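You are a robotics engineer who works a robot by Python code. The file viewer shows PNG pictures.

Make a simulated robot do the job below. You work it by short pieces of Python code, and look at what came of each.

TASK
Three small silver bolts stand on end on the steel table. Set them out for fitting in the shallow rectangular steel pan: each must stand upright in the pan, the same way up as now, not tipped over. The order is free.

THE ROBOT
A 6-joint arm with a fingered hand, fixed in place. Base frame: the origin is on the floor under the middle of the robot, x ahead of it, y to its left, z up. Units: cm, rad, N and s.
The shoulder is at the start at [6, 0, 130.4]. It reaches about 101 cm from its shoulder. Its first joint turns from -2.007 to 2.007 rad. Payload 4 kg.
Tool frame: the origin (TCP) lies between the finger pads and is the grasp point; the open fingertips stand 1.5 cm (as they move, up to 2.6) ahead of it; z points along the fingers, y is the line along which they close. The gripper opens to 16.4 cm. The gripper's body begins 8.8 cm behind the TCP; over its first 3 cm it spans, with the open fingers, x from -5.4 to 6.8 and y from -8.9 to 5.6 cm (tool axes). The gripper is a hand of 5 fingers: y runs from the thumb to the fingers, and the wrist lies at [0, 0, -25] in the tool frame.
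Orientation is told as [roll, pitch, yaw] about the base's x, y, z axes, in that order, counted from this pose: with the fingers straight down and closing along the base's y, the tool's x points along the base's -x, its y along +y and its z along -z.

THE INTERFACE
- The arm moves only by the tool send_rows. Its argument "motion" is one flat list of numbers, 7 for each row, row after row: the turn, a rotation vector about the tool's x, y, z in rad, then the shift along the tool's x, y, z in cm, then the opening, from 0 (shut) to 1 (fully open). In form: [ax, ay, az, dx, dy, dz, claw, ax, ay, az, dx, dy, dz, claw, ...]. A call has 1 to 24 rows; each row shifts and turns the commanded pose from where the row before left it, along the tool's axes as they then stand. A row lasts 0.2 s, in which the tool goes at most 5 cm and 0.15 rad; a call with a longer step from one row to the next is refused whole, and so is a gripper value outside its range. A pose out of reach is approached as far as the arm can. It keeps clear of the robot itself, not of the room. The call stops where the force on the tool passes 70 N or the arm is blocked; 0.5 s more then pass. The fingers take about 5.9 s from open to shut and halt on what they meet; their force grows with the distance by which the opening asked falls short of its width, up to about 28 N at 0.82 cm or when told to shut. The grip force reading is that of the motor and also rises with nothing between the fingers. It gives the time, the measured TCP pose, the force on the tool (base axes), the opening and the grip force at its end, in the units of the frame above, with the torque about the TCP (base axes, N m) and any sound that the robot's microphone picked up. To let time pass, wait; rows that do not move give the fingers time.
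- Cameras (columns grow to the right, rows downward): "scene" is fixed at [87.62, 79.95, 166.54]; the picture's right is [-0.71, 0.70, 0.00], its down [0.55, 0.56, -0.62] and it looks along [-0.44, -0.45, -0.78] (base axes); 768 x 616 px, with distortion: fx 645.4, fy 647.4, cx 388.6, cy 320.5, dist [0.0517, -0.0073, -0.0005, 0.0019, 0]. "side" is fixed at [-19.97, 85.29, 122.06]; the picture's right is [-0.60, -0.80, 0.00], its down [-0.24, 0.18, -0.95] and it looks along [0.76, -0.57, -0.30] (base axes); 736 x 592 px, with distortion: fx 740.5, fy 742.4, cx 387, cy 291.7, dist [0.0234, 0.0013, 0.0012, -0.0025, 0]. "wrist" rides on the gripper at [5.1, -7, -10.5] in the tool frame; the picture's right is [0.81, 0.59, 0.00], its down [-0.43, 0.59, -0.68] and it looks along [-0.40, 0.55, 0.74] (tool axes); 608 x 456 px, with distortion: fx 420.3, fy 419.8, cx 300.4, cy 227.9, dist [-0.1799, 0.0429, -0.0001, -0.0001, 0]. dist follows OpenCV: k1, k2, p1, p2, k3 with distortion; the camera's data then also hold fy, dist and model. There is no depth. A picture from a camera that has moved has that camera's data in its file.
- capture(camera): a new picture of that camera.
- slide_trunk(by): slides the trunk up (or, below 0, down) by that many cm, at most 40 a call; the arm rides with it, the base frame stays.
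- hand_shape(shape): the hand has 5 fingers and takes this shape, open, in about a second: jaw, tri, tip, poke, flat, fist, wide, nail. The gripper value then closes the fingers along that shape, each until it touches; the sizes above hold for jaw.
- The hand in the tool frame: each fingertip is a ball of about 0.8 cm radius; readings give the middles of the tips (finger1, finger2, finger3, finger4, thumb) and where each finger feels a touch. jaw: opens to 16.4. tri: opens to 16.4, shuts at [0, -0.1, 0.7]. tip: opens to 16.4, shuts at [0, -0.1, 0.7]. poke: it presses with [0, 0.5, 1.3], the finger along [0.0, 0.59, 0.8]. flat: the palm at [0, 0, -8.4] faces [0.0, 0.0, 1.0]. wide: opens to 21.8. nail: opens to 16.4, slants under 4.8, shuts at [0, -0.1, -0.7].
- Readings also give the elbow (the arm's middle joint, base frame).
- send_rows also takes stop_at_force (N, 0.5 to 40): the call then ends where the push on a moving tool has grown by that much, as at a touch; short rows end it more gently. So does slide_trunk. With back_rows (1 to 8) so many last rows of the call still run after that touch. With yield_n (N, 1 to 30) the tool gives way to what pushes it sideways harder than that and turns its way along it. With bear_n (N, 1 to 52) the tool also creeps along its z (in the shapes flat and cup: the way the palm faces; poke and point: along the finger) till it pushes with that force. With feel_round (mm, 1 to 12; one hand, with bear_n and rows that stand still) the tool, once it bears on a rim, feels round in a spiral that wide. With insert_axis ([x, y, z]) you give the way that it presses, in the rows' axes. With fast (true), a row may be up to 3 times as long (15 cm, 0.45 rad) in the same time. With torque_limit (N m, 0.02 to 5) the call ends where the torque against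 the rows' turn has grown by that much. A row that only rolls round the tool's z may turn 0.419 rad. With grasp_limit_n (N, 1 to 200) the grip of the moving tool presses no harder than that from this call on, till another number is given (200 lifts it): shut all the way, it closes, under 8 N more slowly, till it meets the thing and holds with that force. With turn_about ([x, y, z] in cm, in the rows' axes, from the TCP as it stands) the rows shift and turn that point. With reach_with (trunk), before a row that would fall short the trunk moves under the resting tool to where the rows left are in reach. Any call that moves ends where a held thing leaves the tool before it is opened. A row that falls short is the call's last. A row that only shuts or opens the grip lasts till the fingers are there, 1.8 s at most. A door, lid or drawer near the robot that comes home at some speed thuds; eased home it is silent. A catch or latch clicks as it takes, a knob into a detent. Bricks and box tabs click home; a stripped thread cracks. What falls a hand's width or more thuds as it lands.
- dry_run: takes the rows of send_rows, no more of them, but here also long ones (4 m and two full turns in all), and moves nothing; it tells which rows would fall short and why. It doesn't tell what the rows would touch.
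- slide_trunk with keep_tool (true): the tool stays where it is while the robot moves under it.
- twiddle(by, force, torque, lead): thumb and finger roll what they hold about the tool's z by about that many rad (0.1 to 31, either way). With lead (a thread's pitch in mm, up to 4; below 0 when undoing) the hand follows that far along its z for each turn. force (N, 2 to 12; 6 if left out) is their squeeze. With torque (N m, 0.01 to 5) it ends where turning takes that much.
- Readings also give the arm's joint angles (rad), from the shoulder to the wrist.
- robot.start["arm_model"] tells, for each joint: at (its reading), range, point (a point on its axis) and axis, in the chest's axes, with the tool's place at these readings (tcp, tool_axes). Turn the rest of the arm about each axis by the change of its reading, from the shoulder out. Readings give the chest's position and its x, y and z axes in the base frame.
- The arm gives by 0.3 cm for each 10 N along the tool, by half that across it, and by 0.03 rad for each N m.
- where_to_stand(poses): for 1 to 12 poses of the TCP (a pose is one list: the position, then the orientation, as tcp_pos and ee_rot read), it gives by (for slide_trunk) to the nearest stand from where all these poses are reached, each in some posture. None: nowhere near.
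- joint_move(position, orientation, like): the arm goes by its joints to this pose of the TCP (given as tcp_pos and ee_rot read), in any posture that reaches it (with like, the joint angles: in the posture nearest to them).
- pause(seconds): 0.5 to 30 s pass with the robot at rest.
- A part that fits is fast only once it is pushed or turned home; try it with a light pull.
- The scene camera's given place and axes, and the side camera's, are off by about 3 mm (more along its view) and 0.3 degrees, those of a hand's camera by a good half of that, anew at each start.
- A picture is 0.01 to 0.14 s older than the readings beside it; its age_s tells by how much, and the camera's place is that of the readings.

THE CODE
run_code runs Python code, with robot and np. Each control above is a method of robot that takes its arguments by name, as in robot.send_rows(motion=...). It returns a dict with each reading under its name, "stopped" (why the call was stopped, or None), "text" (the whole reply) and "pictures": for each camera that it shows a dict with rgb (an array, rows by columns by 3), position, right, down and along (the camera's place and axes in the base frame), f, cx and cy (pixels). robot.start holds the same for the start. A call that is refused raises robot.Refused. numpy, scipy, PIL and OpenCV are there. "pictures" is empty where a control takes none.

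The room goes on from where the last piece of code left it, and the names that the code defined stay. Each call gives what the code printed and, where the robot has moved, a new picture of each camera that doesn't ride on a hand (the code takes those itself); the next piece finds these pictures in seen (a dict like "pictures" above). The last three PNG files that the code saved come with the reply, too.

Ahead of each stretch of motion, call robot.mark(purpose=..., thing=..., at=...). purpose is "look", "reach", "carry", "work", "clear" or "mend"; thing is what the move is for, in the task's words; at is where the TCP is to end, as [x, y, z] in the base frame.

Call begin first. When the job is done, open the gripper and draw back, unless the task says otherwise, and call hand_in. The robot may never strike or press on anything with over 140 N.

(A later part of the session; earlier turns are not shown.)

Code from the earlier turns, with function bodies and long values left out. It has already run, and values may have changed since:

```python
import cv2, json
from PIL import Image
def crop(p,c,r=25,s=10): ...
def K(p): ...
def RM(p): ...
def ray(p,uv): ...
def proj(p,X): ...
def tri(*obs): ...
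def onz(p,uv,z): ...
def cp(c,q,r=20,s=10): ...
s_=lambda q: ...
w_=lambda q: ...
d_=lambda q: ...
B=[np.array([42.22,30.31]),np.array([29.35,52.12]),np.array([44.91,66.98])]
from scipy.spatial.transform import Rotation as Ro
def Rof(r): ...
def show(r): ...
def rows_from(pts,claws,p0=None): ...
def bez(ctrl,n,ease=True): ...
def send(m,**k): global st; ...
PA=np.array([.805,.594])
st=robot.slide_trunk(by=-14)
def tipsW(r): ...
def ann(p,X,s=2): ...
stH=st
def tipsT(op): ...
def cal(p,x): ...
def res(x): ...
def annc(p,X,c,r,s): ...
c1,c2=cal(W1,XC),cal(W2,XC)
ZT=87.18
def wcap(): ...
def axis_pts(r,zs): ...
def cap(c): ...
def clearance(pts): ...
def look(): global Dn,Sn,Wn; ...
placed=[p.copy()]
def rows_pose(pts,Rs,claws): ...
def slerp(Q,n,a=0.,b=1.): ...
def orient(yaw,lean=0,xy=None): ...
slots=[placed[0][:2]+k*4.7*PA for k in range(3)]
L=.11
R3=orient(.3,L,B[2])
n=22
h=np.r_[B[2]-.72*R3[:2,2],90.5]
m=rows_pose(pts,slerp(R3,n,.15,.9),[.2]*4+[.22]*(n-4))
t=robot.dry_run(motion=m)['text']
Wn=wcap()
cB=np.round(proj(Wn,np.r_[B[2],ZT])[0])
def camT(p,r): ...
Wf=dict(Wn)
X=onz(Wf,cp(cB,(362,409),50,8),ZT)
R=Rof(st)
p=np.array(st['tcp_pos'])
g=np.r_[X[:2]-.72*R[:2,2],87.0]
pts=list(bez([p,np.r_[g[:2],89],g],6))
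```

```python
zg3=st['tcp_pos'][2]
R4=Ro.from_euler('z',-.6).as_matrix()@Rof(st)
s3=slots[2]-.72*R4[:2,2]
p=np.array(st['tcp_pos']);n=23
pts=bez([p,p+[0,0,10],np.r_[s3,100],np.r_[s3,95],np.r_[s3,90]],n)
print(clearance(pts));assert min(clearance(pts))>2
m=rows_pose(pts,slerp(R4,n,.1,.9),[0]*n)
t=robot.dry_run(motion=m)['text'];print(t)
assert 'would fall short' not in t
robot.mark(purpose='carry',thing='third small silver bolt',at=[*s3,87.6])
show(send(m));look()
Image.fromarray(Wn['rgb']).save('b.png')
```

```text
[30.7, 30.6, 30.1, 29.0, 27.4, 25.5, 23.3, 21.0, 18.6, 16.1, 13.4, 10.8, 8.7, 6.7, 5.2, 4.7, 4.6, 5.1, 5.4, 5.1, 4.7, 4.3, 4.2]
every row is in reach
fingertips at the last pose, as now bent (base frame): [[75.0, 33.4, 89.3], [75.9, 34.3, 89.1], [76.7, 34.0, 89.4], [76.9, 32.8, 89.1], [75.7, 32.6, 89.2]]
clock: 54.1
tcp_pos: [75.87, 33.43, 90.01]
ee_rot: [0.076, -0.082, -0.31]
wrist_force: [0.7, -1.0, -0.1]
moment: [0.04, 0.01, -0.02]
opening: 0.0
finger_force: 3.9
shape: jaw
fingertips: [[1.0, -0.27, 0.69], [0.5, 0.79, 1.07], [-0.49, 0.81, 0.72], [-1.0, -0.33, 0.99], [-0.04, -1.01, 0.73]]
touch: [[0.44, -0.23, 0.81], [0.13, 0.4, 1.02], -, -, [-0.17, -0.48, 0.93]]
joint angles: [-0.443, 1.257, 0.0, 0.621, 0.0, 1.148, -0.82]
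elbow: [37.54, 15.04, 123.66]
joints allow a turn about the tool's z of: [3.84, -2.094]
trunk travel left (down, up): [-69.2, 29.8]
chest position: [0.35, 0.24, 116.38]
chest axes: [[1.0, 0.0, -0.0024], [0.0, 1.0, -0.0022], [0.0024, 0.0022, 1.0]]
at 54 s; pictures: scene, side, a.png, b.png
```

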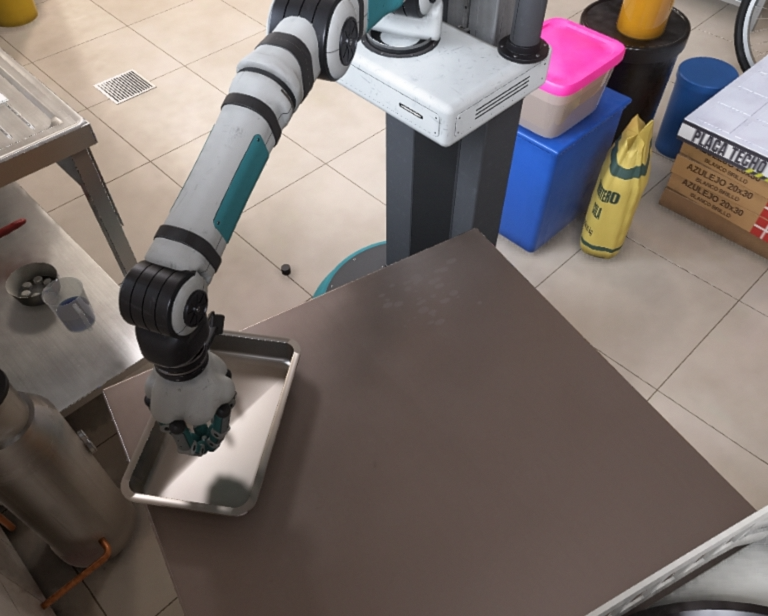

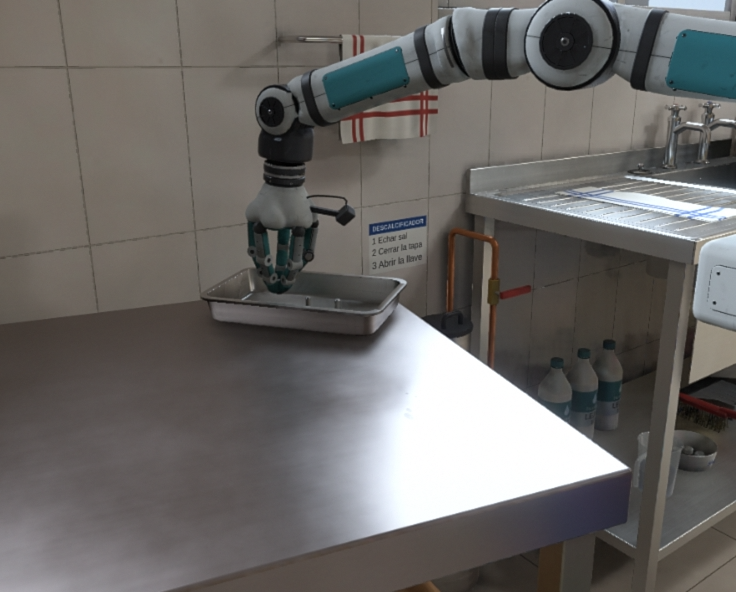

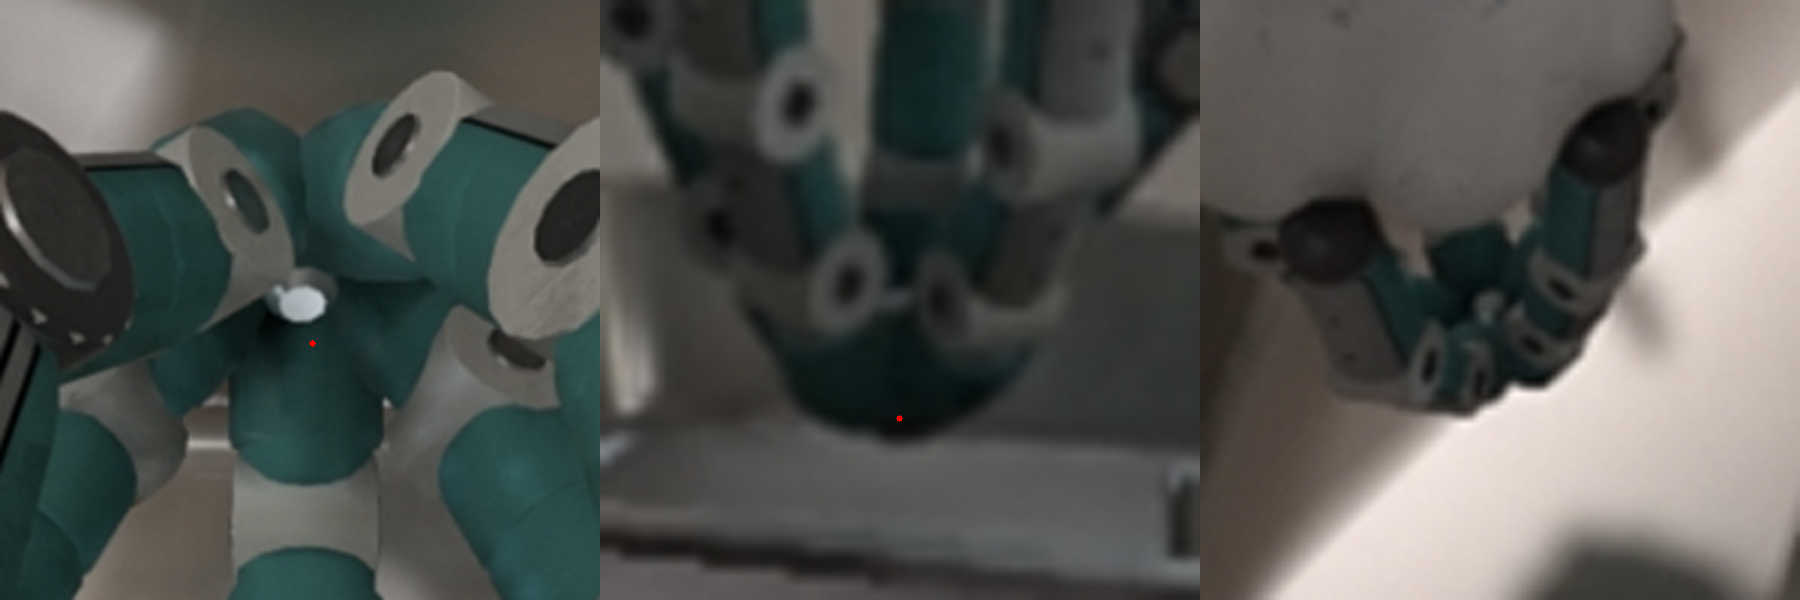

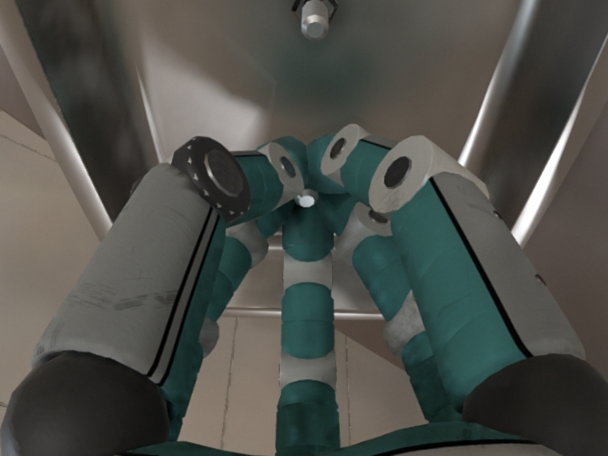

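```python
R=Rof(st)
zs=[89.3,88.6,88.15]+list(np.arange(87.95,86.95,-.1))
show(send(rows_pose([np.r_[s3,z] for z in zs],[R]*len(zs),[0]*len(zs)),stop_at_force=2))
if st['stopped'] and 87.3<st['tcp_pos'][2]<87.95:
    p=np.array(st['tcp_pos']); placed.append(p.copy())
    robot.mark(purpose='clear',thing='third small silver bolt',at=list(p))
    show(send(sum([[0]*6+[c] for c in (.1,.16,.2)],[])))
look()
Image.fromarray(Wn['rgb']).save('b.png')
```

```text
clock: 56.8
tcp_pos: [75.94, 33.32, 87.73]
ee_rot: [0.075, -0.082, -0.308]
wrist_force: [0.6, 1.1, 0.6]
moment: [0.0, 0.02, 0.01]
opening: 0.0
finger_force: 5.4
shape: jaw
fingertips: [[0.82, -0.29, 0.74], [0.51, 0.67, 0.95], [-0.49, 0.76, 0.76], [-1.0, -0.33, 0.99], [-0.04, -1.01, 0.73]]
touch: [[0.34, -0.15, 0.77], [0.1, 0.38, 1.0], [-0.36, 0.44, 0.83], -, [-0.07, -0.47, 0.9]]
joint angles: [-0.443, 1.286, 0.0, 0.623, 0.002, 1.119, -0.822]
elbow: [37.47, 14.8, 122.27]
joints allow a turn about the tool's z of: [3.84, -2.094]
trunk travel left (down, up): [-69.2, 29.8]
chest position: [0.33, 0.24, 116.38]
chest axes: [[1.0, 0.0, -0.0022], [0.0, 1.0, -0.0021], [0.0022, 0.0021, 1.0]]
stopped in row 10: the force on the tool changed by as much as was asked; the commanded pose now lies on the row's line, as far along as the tool got
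clock: 59.3
tcp_pos: [75.95, 33.27, 87.72]
ee_rot: [0.075, -0.082, -0.308]
wrist_force: [0.0, 0.5, -0.3]
mean force: [0.03, 0.12, 0.33]
moment: [-0.03, -0.04, -0.01]
opening: 3.25
finger_force: 0.1
shape: jaw
fingertips: [[2.33, -0.75, 0.65], [1.46, 2.04, 0.7], [-1.36, 1.91, 0.71], [-2.38, -0.83, 0.69], [-0.02, -2.52, 0.65]]
joint angles: [-0.443, 1.285, 0.0, 0.627, 0.002, 1.117, -0.822]
elbow: [37.93, 14.92, 122.6]
joints allow a turn about the tool's z of: [3.84, -2.094]
trunk travel left (down, up): [-69.2, 29.8]
chest position: [0.35, 0.24, 116.38]
chest axes: [[1.0, 0.0, -0.0023], [0.0, 1.0, -0.0021], [0.0023, 0.0021, 1.0]]
at 59 s; pictures: scene, side, a.png, b.png
```

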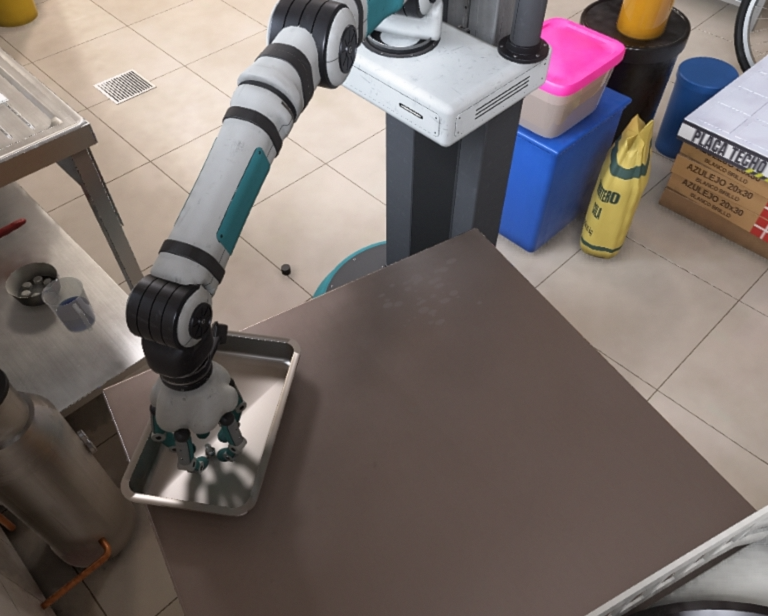

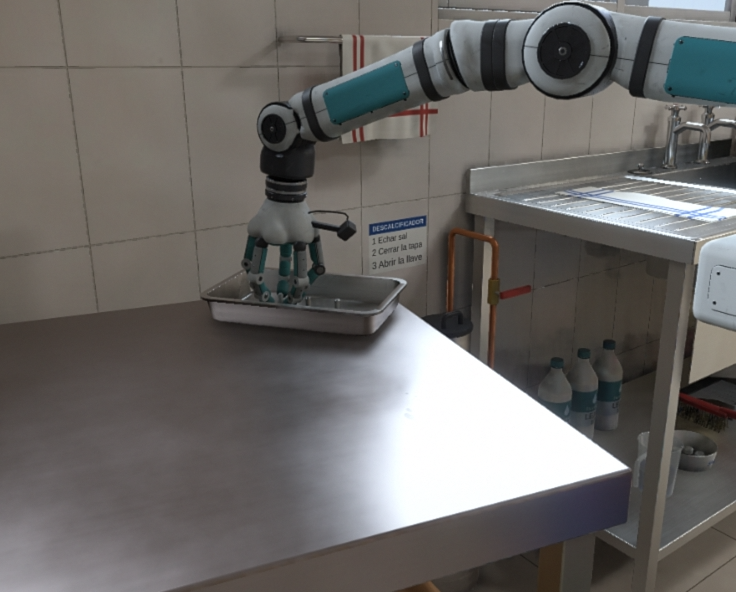

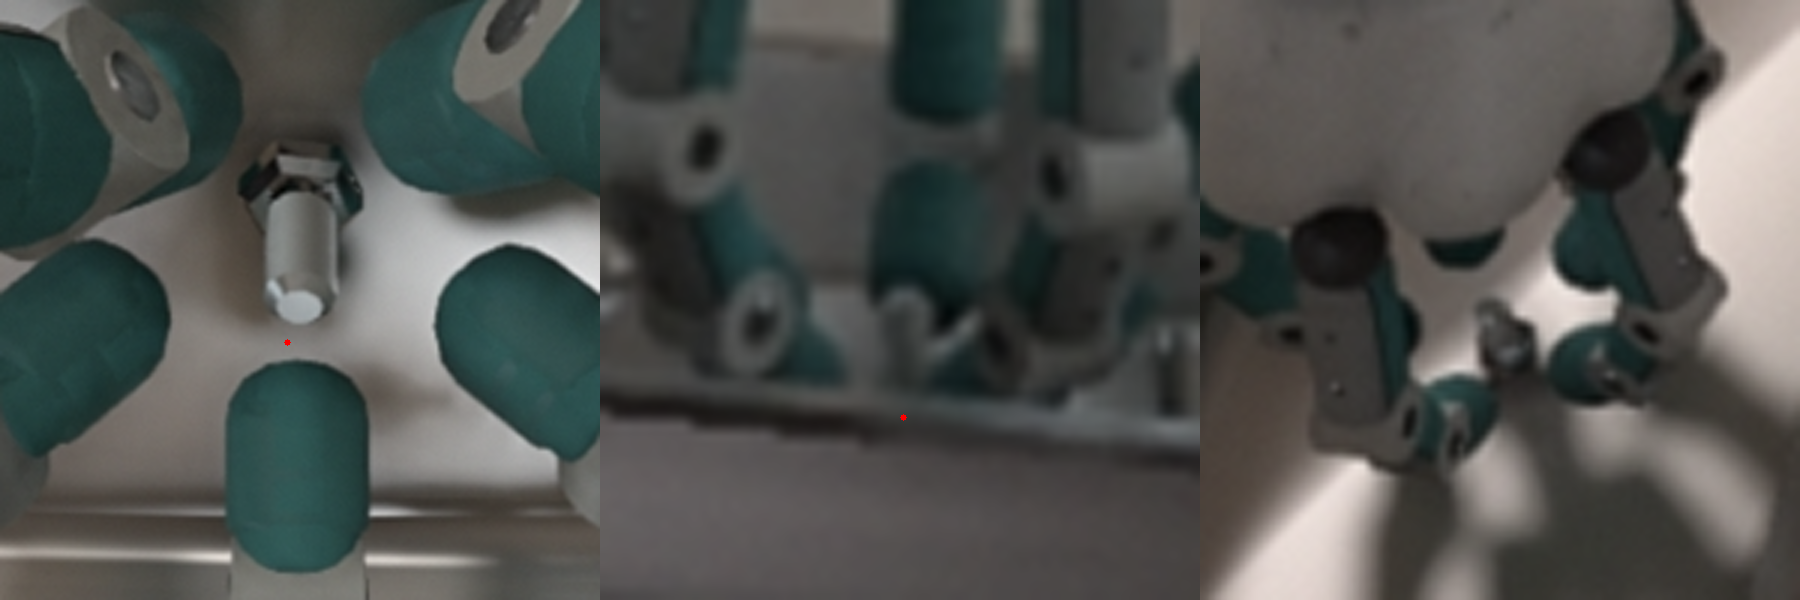

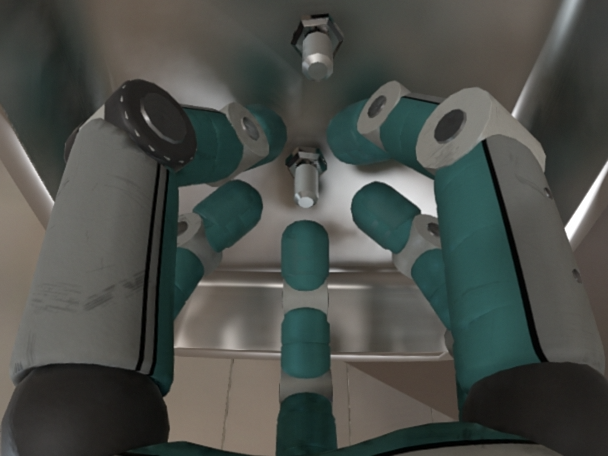

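```python
p=np.array(st['tcp_pos']);n=22;e=np.array([62,20,105.])
pts=bez([p,p+[0,0,7],p+[-1,-.5,13],e],n)
print(clearance(pts),pts[:8])
cl=[.2]*7+list(np.linspace(.2,.8,n-6)[1:])
m=rows_pose(pts,slerp(orient(-.3),n,.4,1),cl)
t=robot.dry_run(motion=m)['text'];print(t)
assert 'would fall short' not in t
robot.mark(purpose='clear',thing='shallow rectangular steel pan',at=list(e))
show(send(m))
Wn=wcap();Dn=cap('side');Sn=cap('scene')
Image.fromarray(cv2.resize(Wn['rgb'],None,fx=2,fy=2,interpolation=cv2.INTER_CUBIC)).save('a.png')
Image.fromarray(crop(Dn,(305,300),120,5)[300:900]).save('b.png')
Image.fromarray(crop(Sn,(205,420),120,5)).save('c.png')
```

```text
[3.1, 3.4, 3.7, 4.2, 4.8, 5.6, 6.6, 7.8, 8.8, 9.7, 10.6, 11.4, 12.0, 12.3, 12.2, 12.3, 12.6, 12.9, 13.2, 13.3, 13.5, 13.5] [[75.95 33.27 87.89]
 [75.95 33.27 88.39]
 [75.93 33.26 89.18]
 [75.89 33.23 90.22]
 [75.78 33.15 91.48]
 [75.56 32.97 92.92]
 [75.18 32.64 94.47]
 [74.58 32.1  96.03]]
every row is in reach
fingertips at the last pose, as now bent (base frame): [[59.5, 20.0, 104.1], [61.2, 22.3, 104.1], [63.8, 21.4, 104.1], [63.9, 18.5, 104.1], [61.2, 17.6, 104.2]]
clock: 64.2
tcp_pos: [61.89, 20.02, 104.83]
ee_rot: [0.0, -0.001, -0.301]
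wrist_force: [0.8, 0.0, -1.0]
moment: [-0.03, 0.01, -0.02]
opening: 9.93
finger_force: 0.0
shape: jaw
fingertips: [[5.46, -1.71, 0.74], [3.28, 4.62, 0.68], [-3.36, 4.66, 0.75], [-5.52, -1.84, 0.78], [-0.01, -5.84, 0.7]]
joint angles: [-0.344, 0.531, 0.0, 1.508, 0.0, 1.101, -0.929]
elbow: [25.75, 6.87, 144.9]
joints allow a turn about the tool's z of: [3.84, -2.094]
trunk travel left (down, up): [-69.2, 29.8]
chest position: [0.23, 0.15, 116.35]
chest axes: [[1.0, 0.0, -0.0017], [0.0, 1.0, -0.0016], [0.0017, 0.0016, 1.0]]
at 65 s; pictures: scene, side, a.png, b.png, c.png
```

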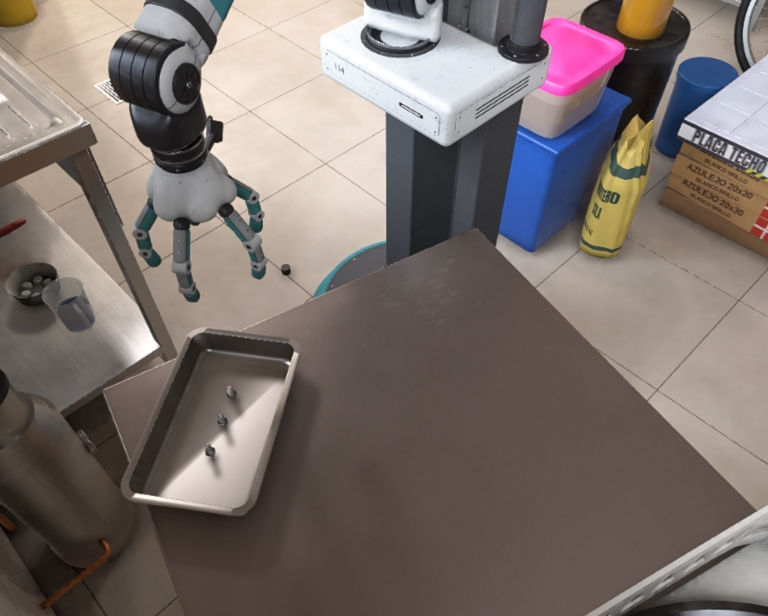

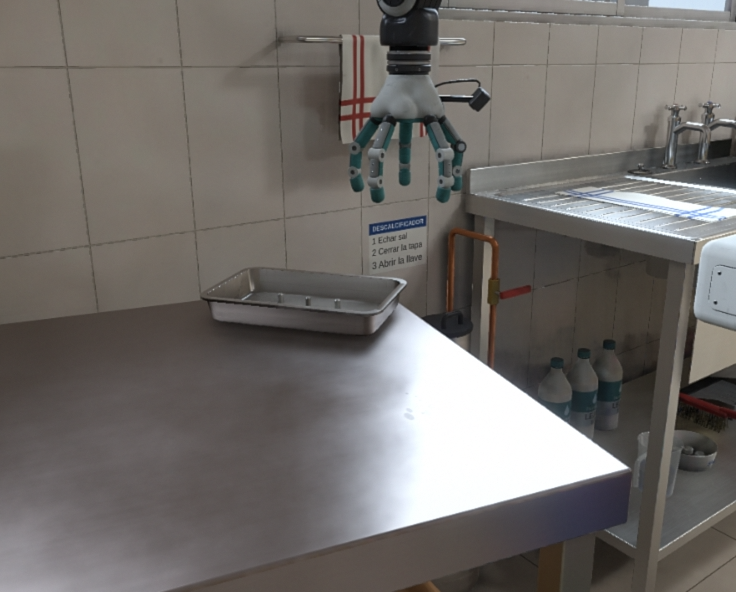

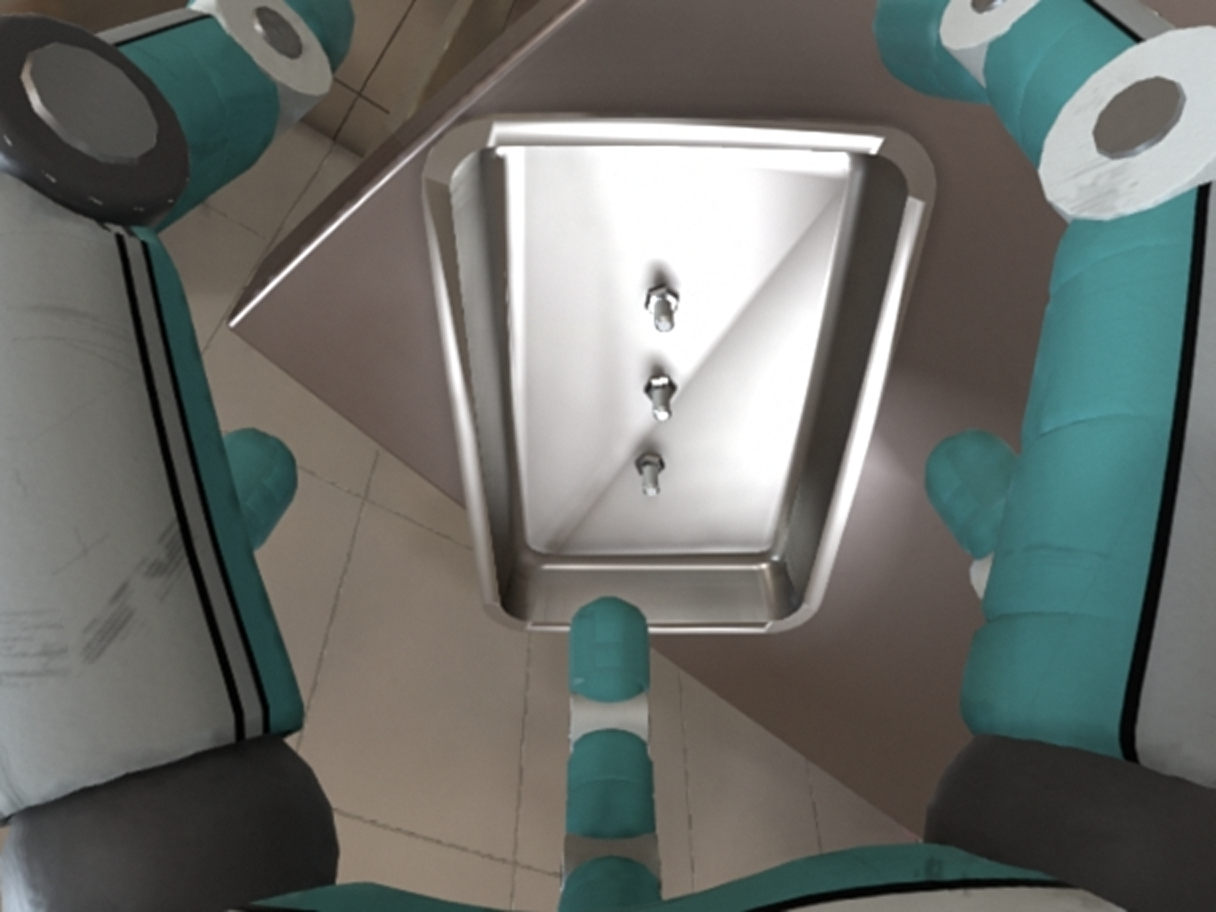

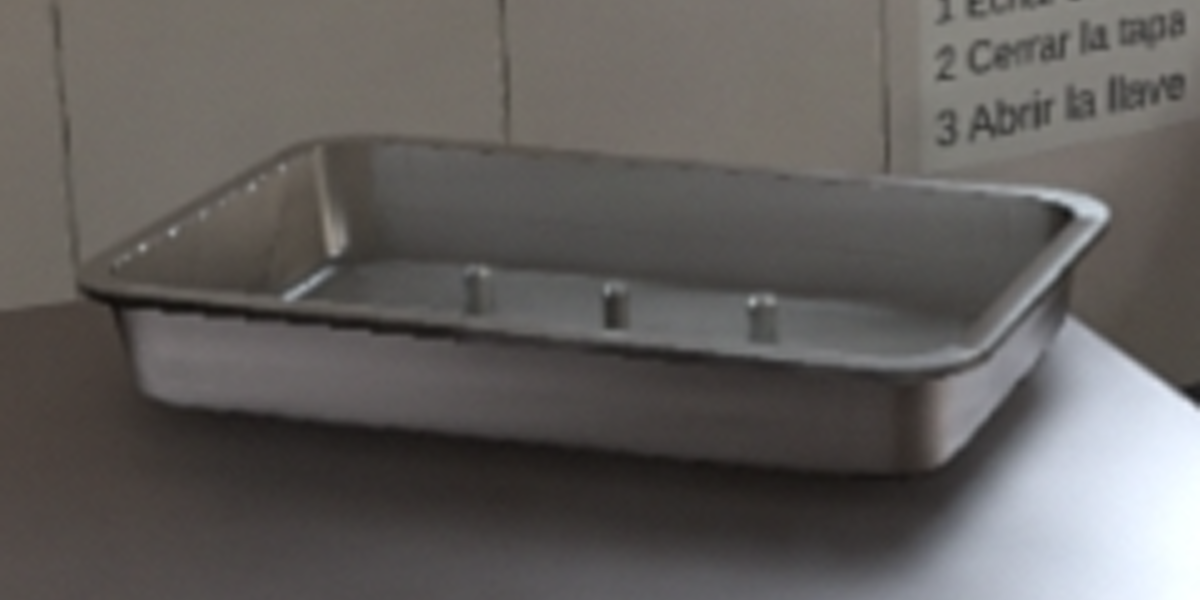

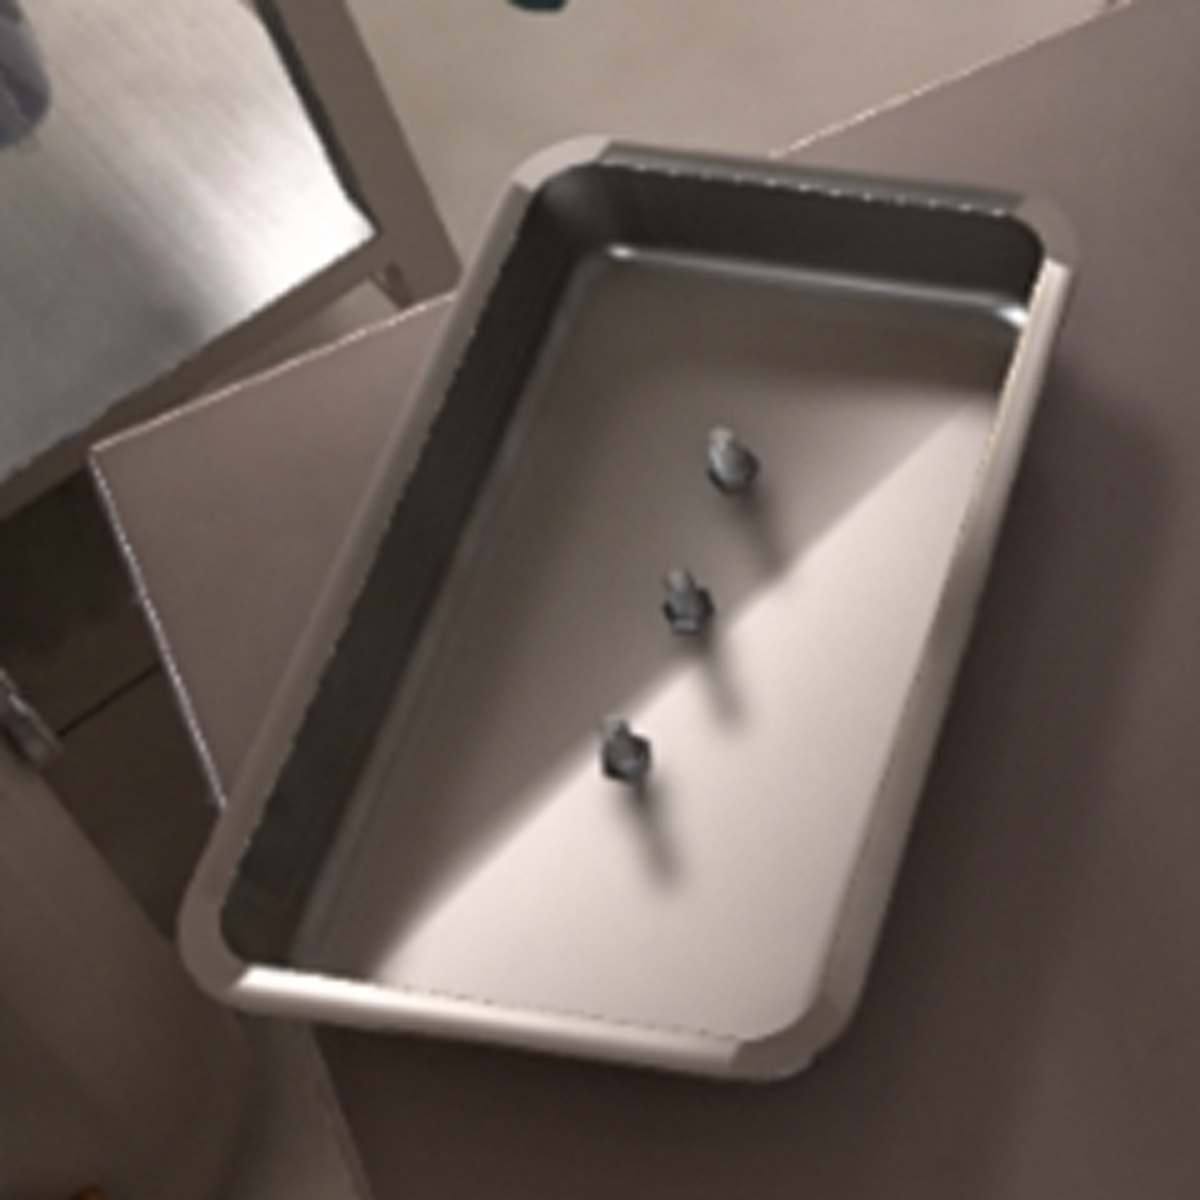

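Request:
hand_in()

```text
Handed in.
```

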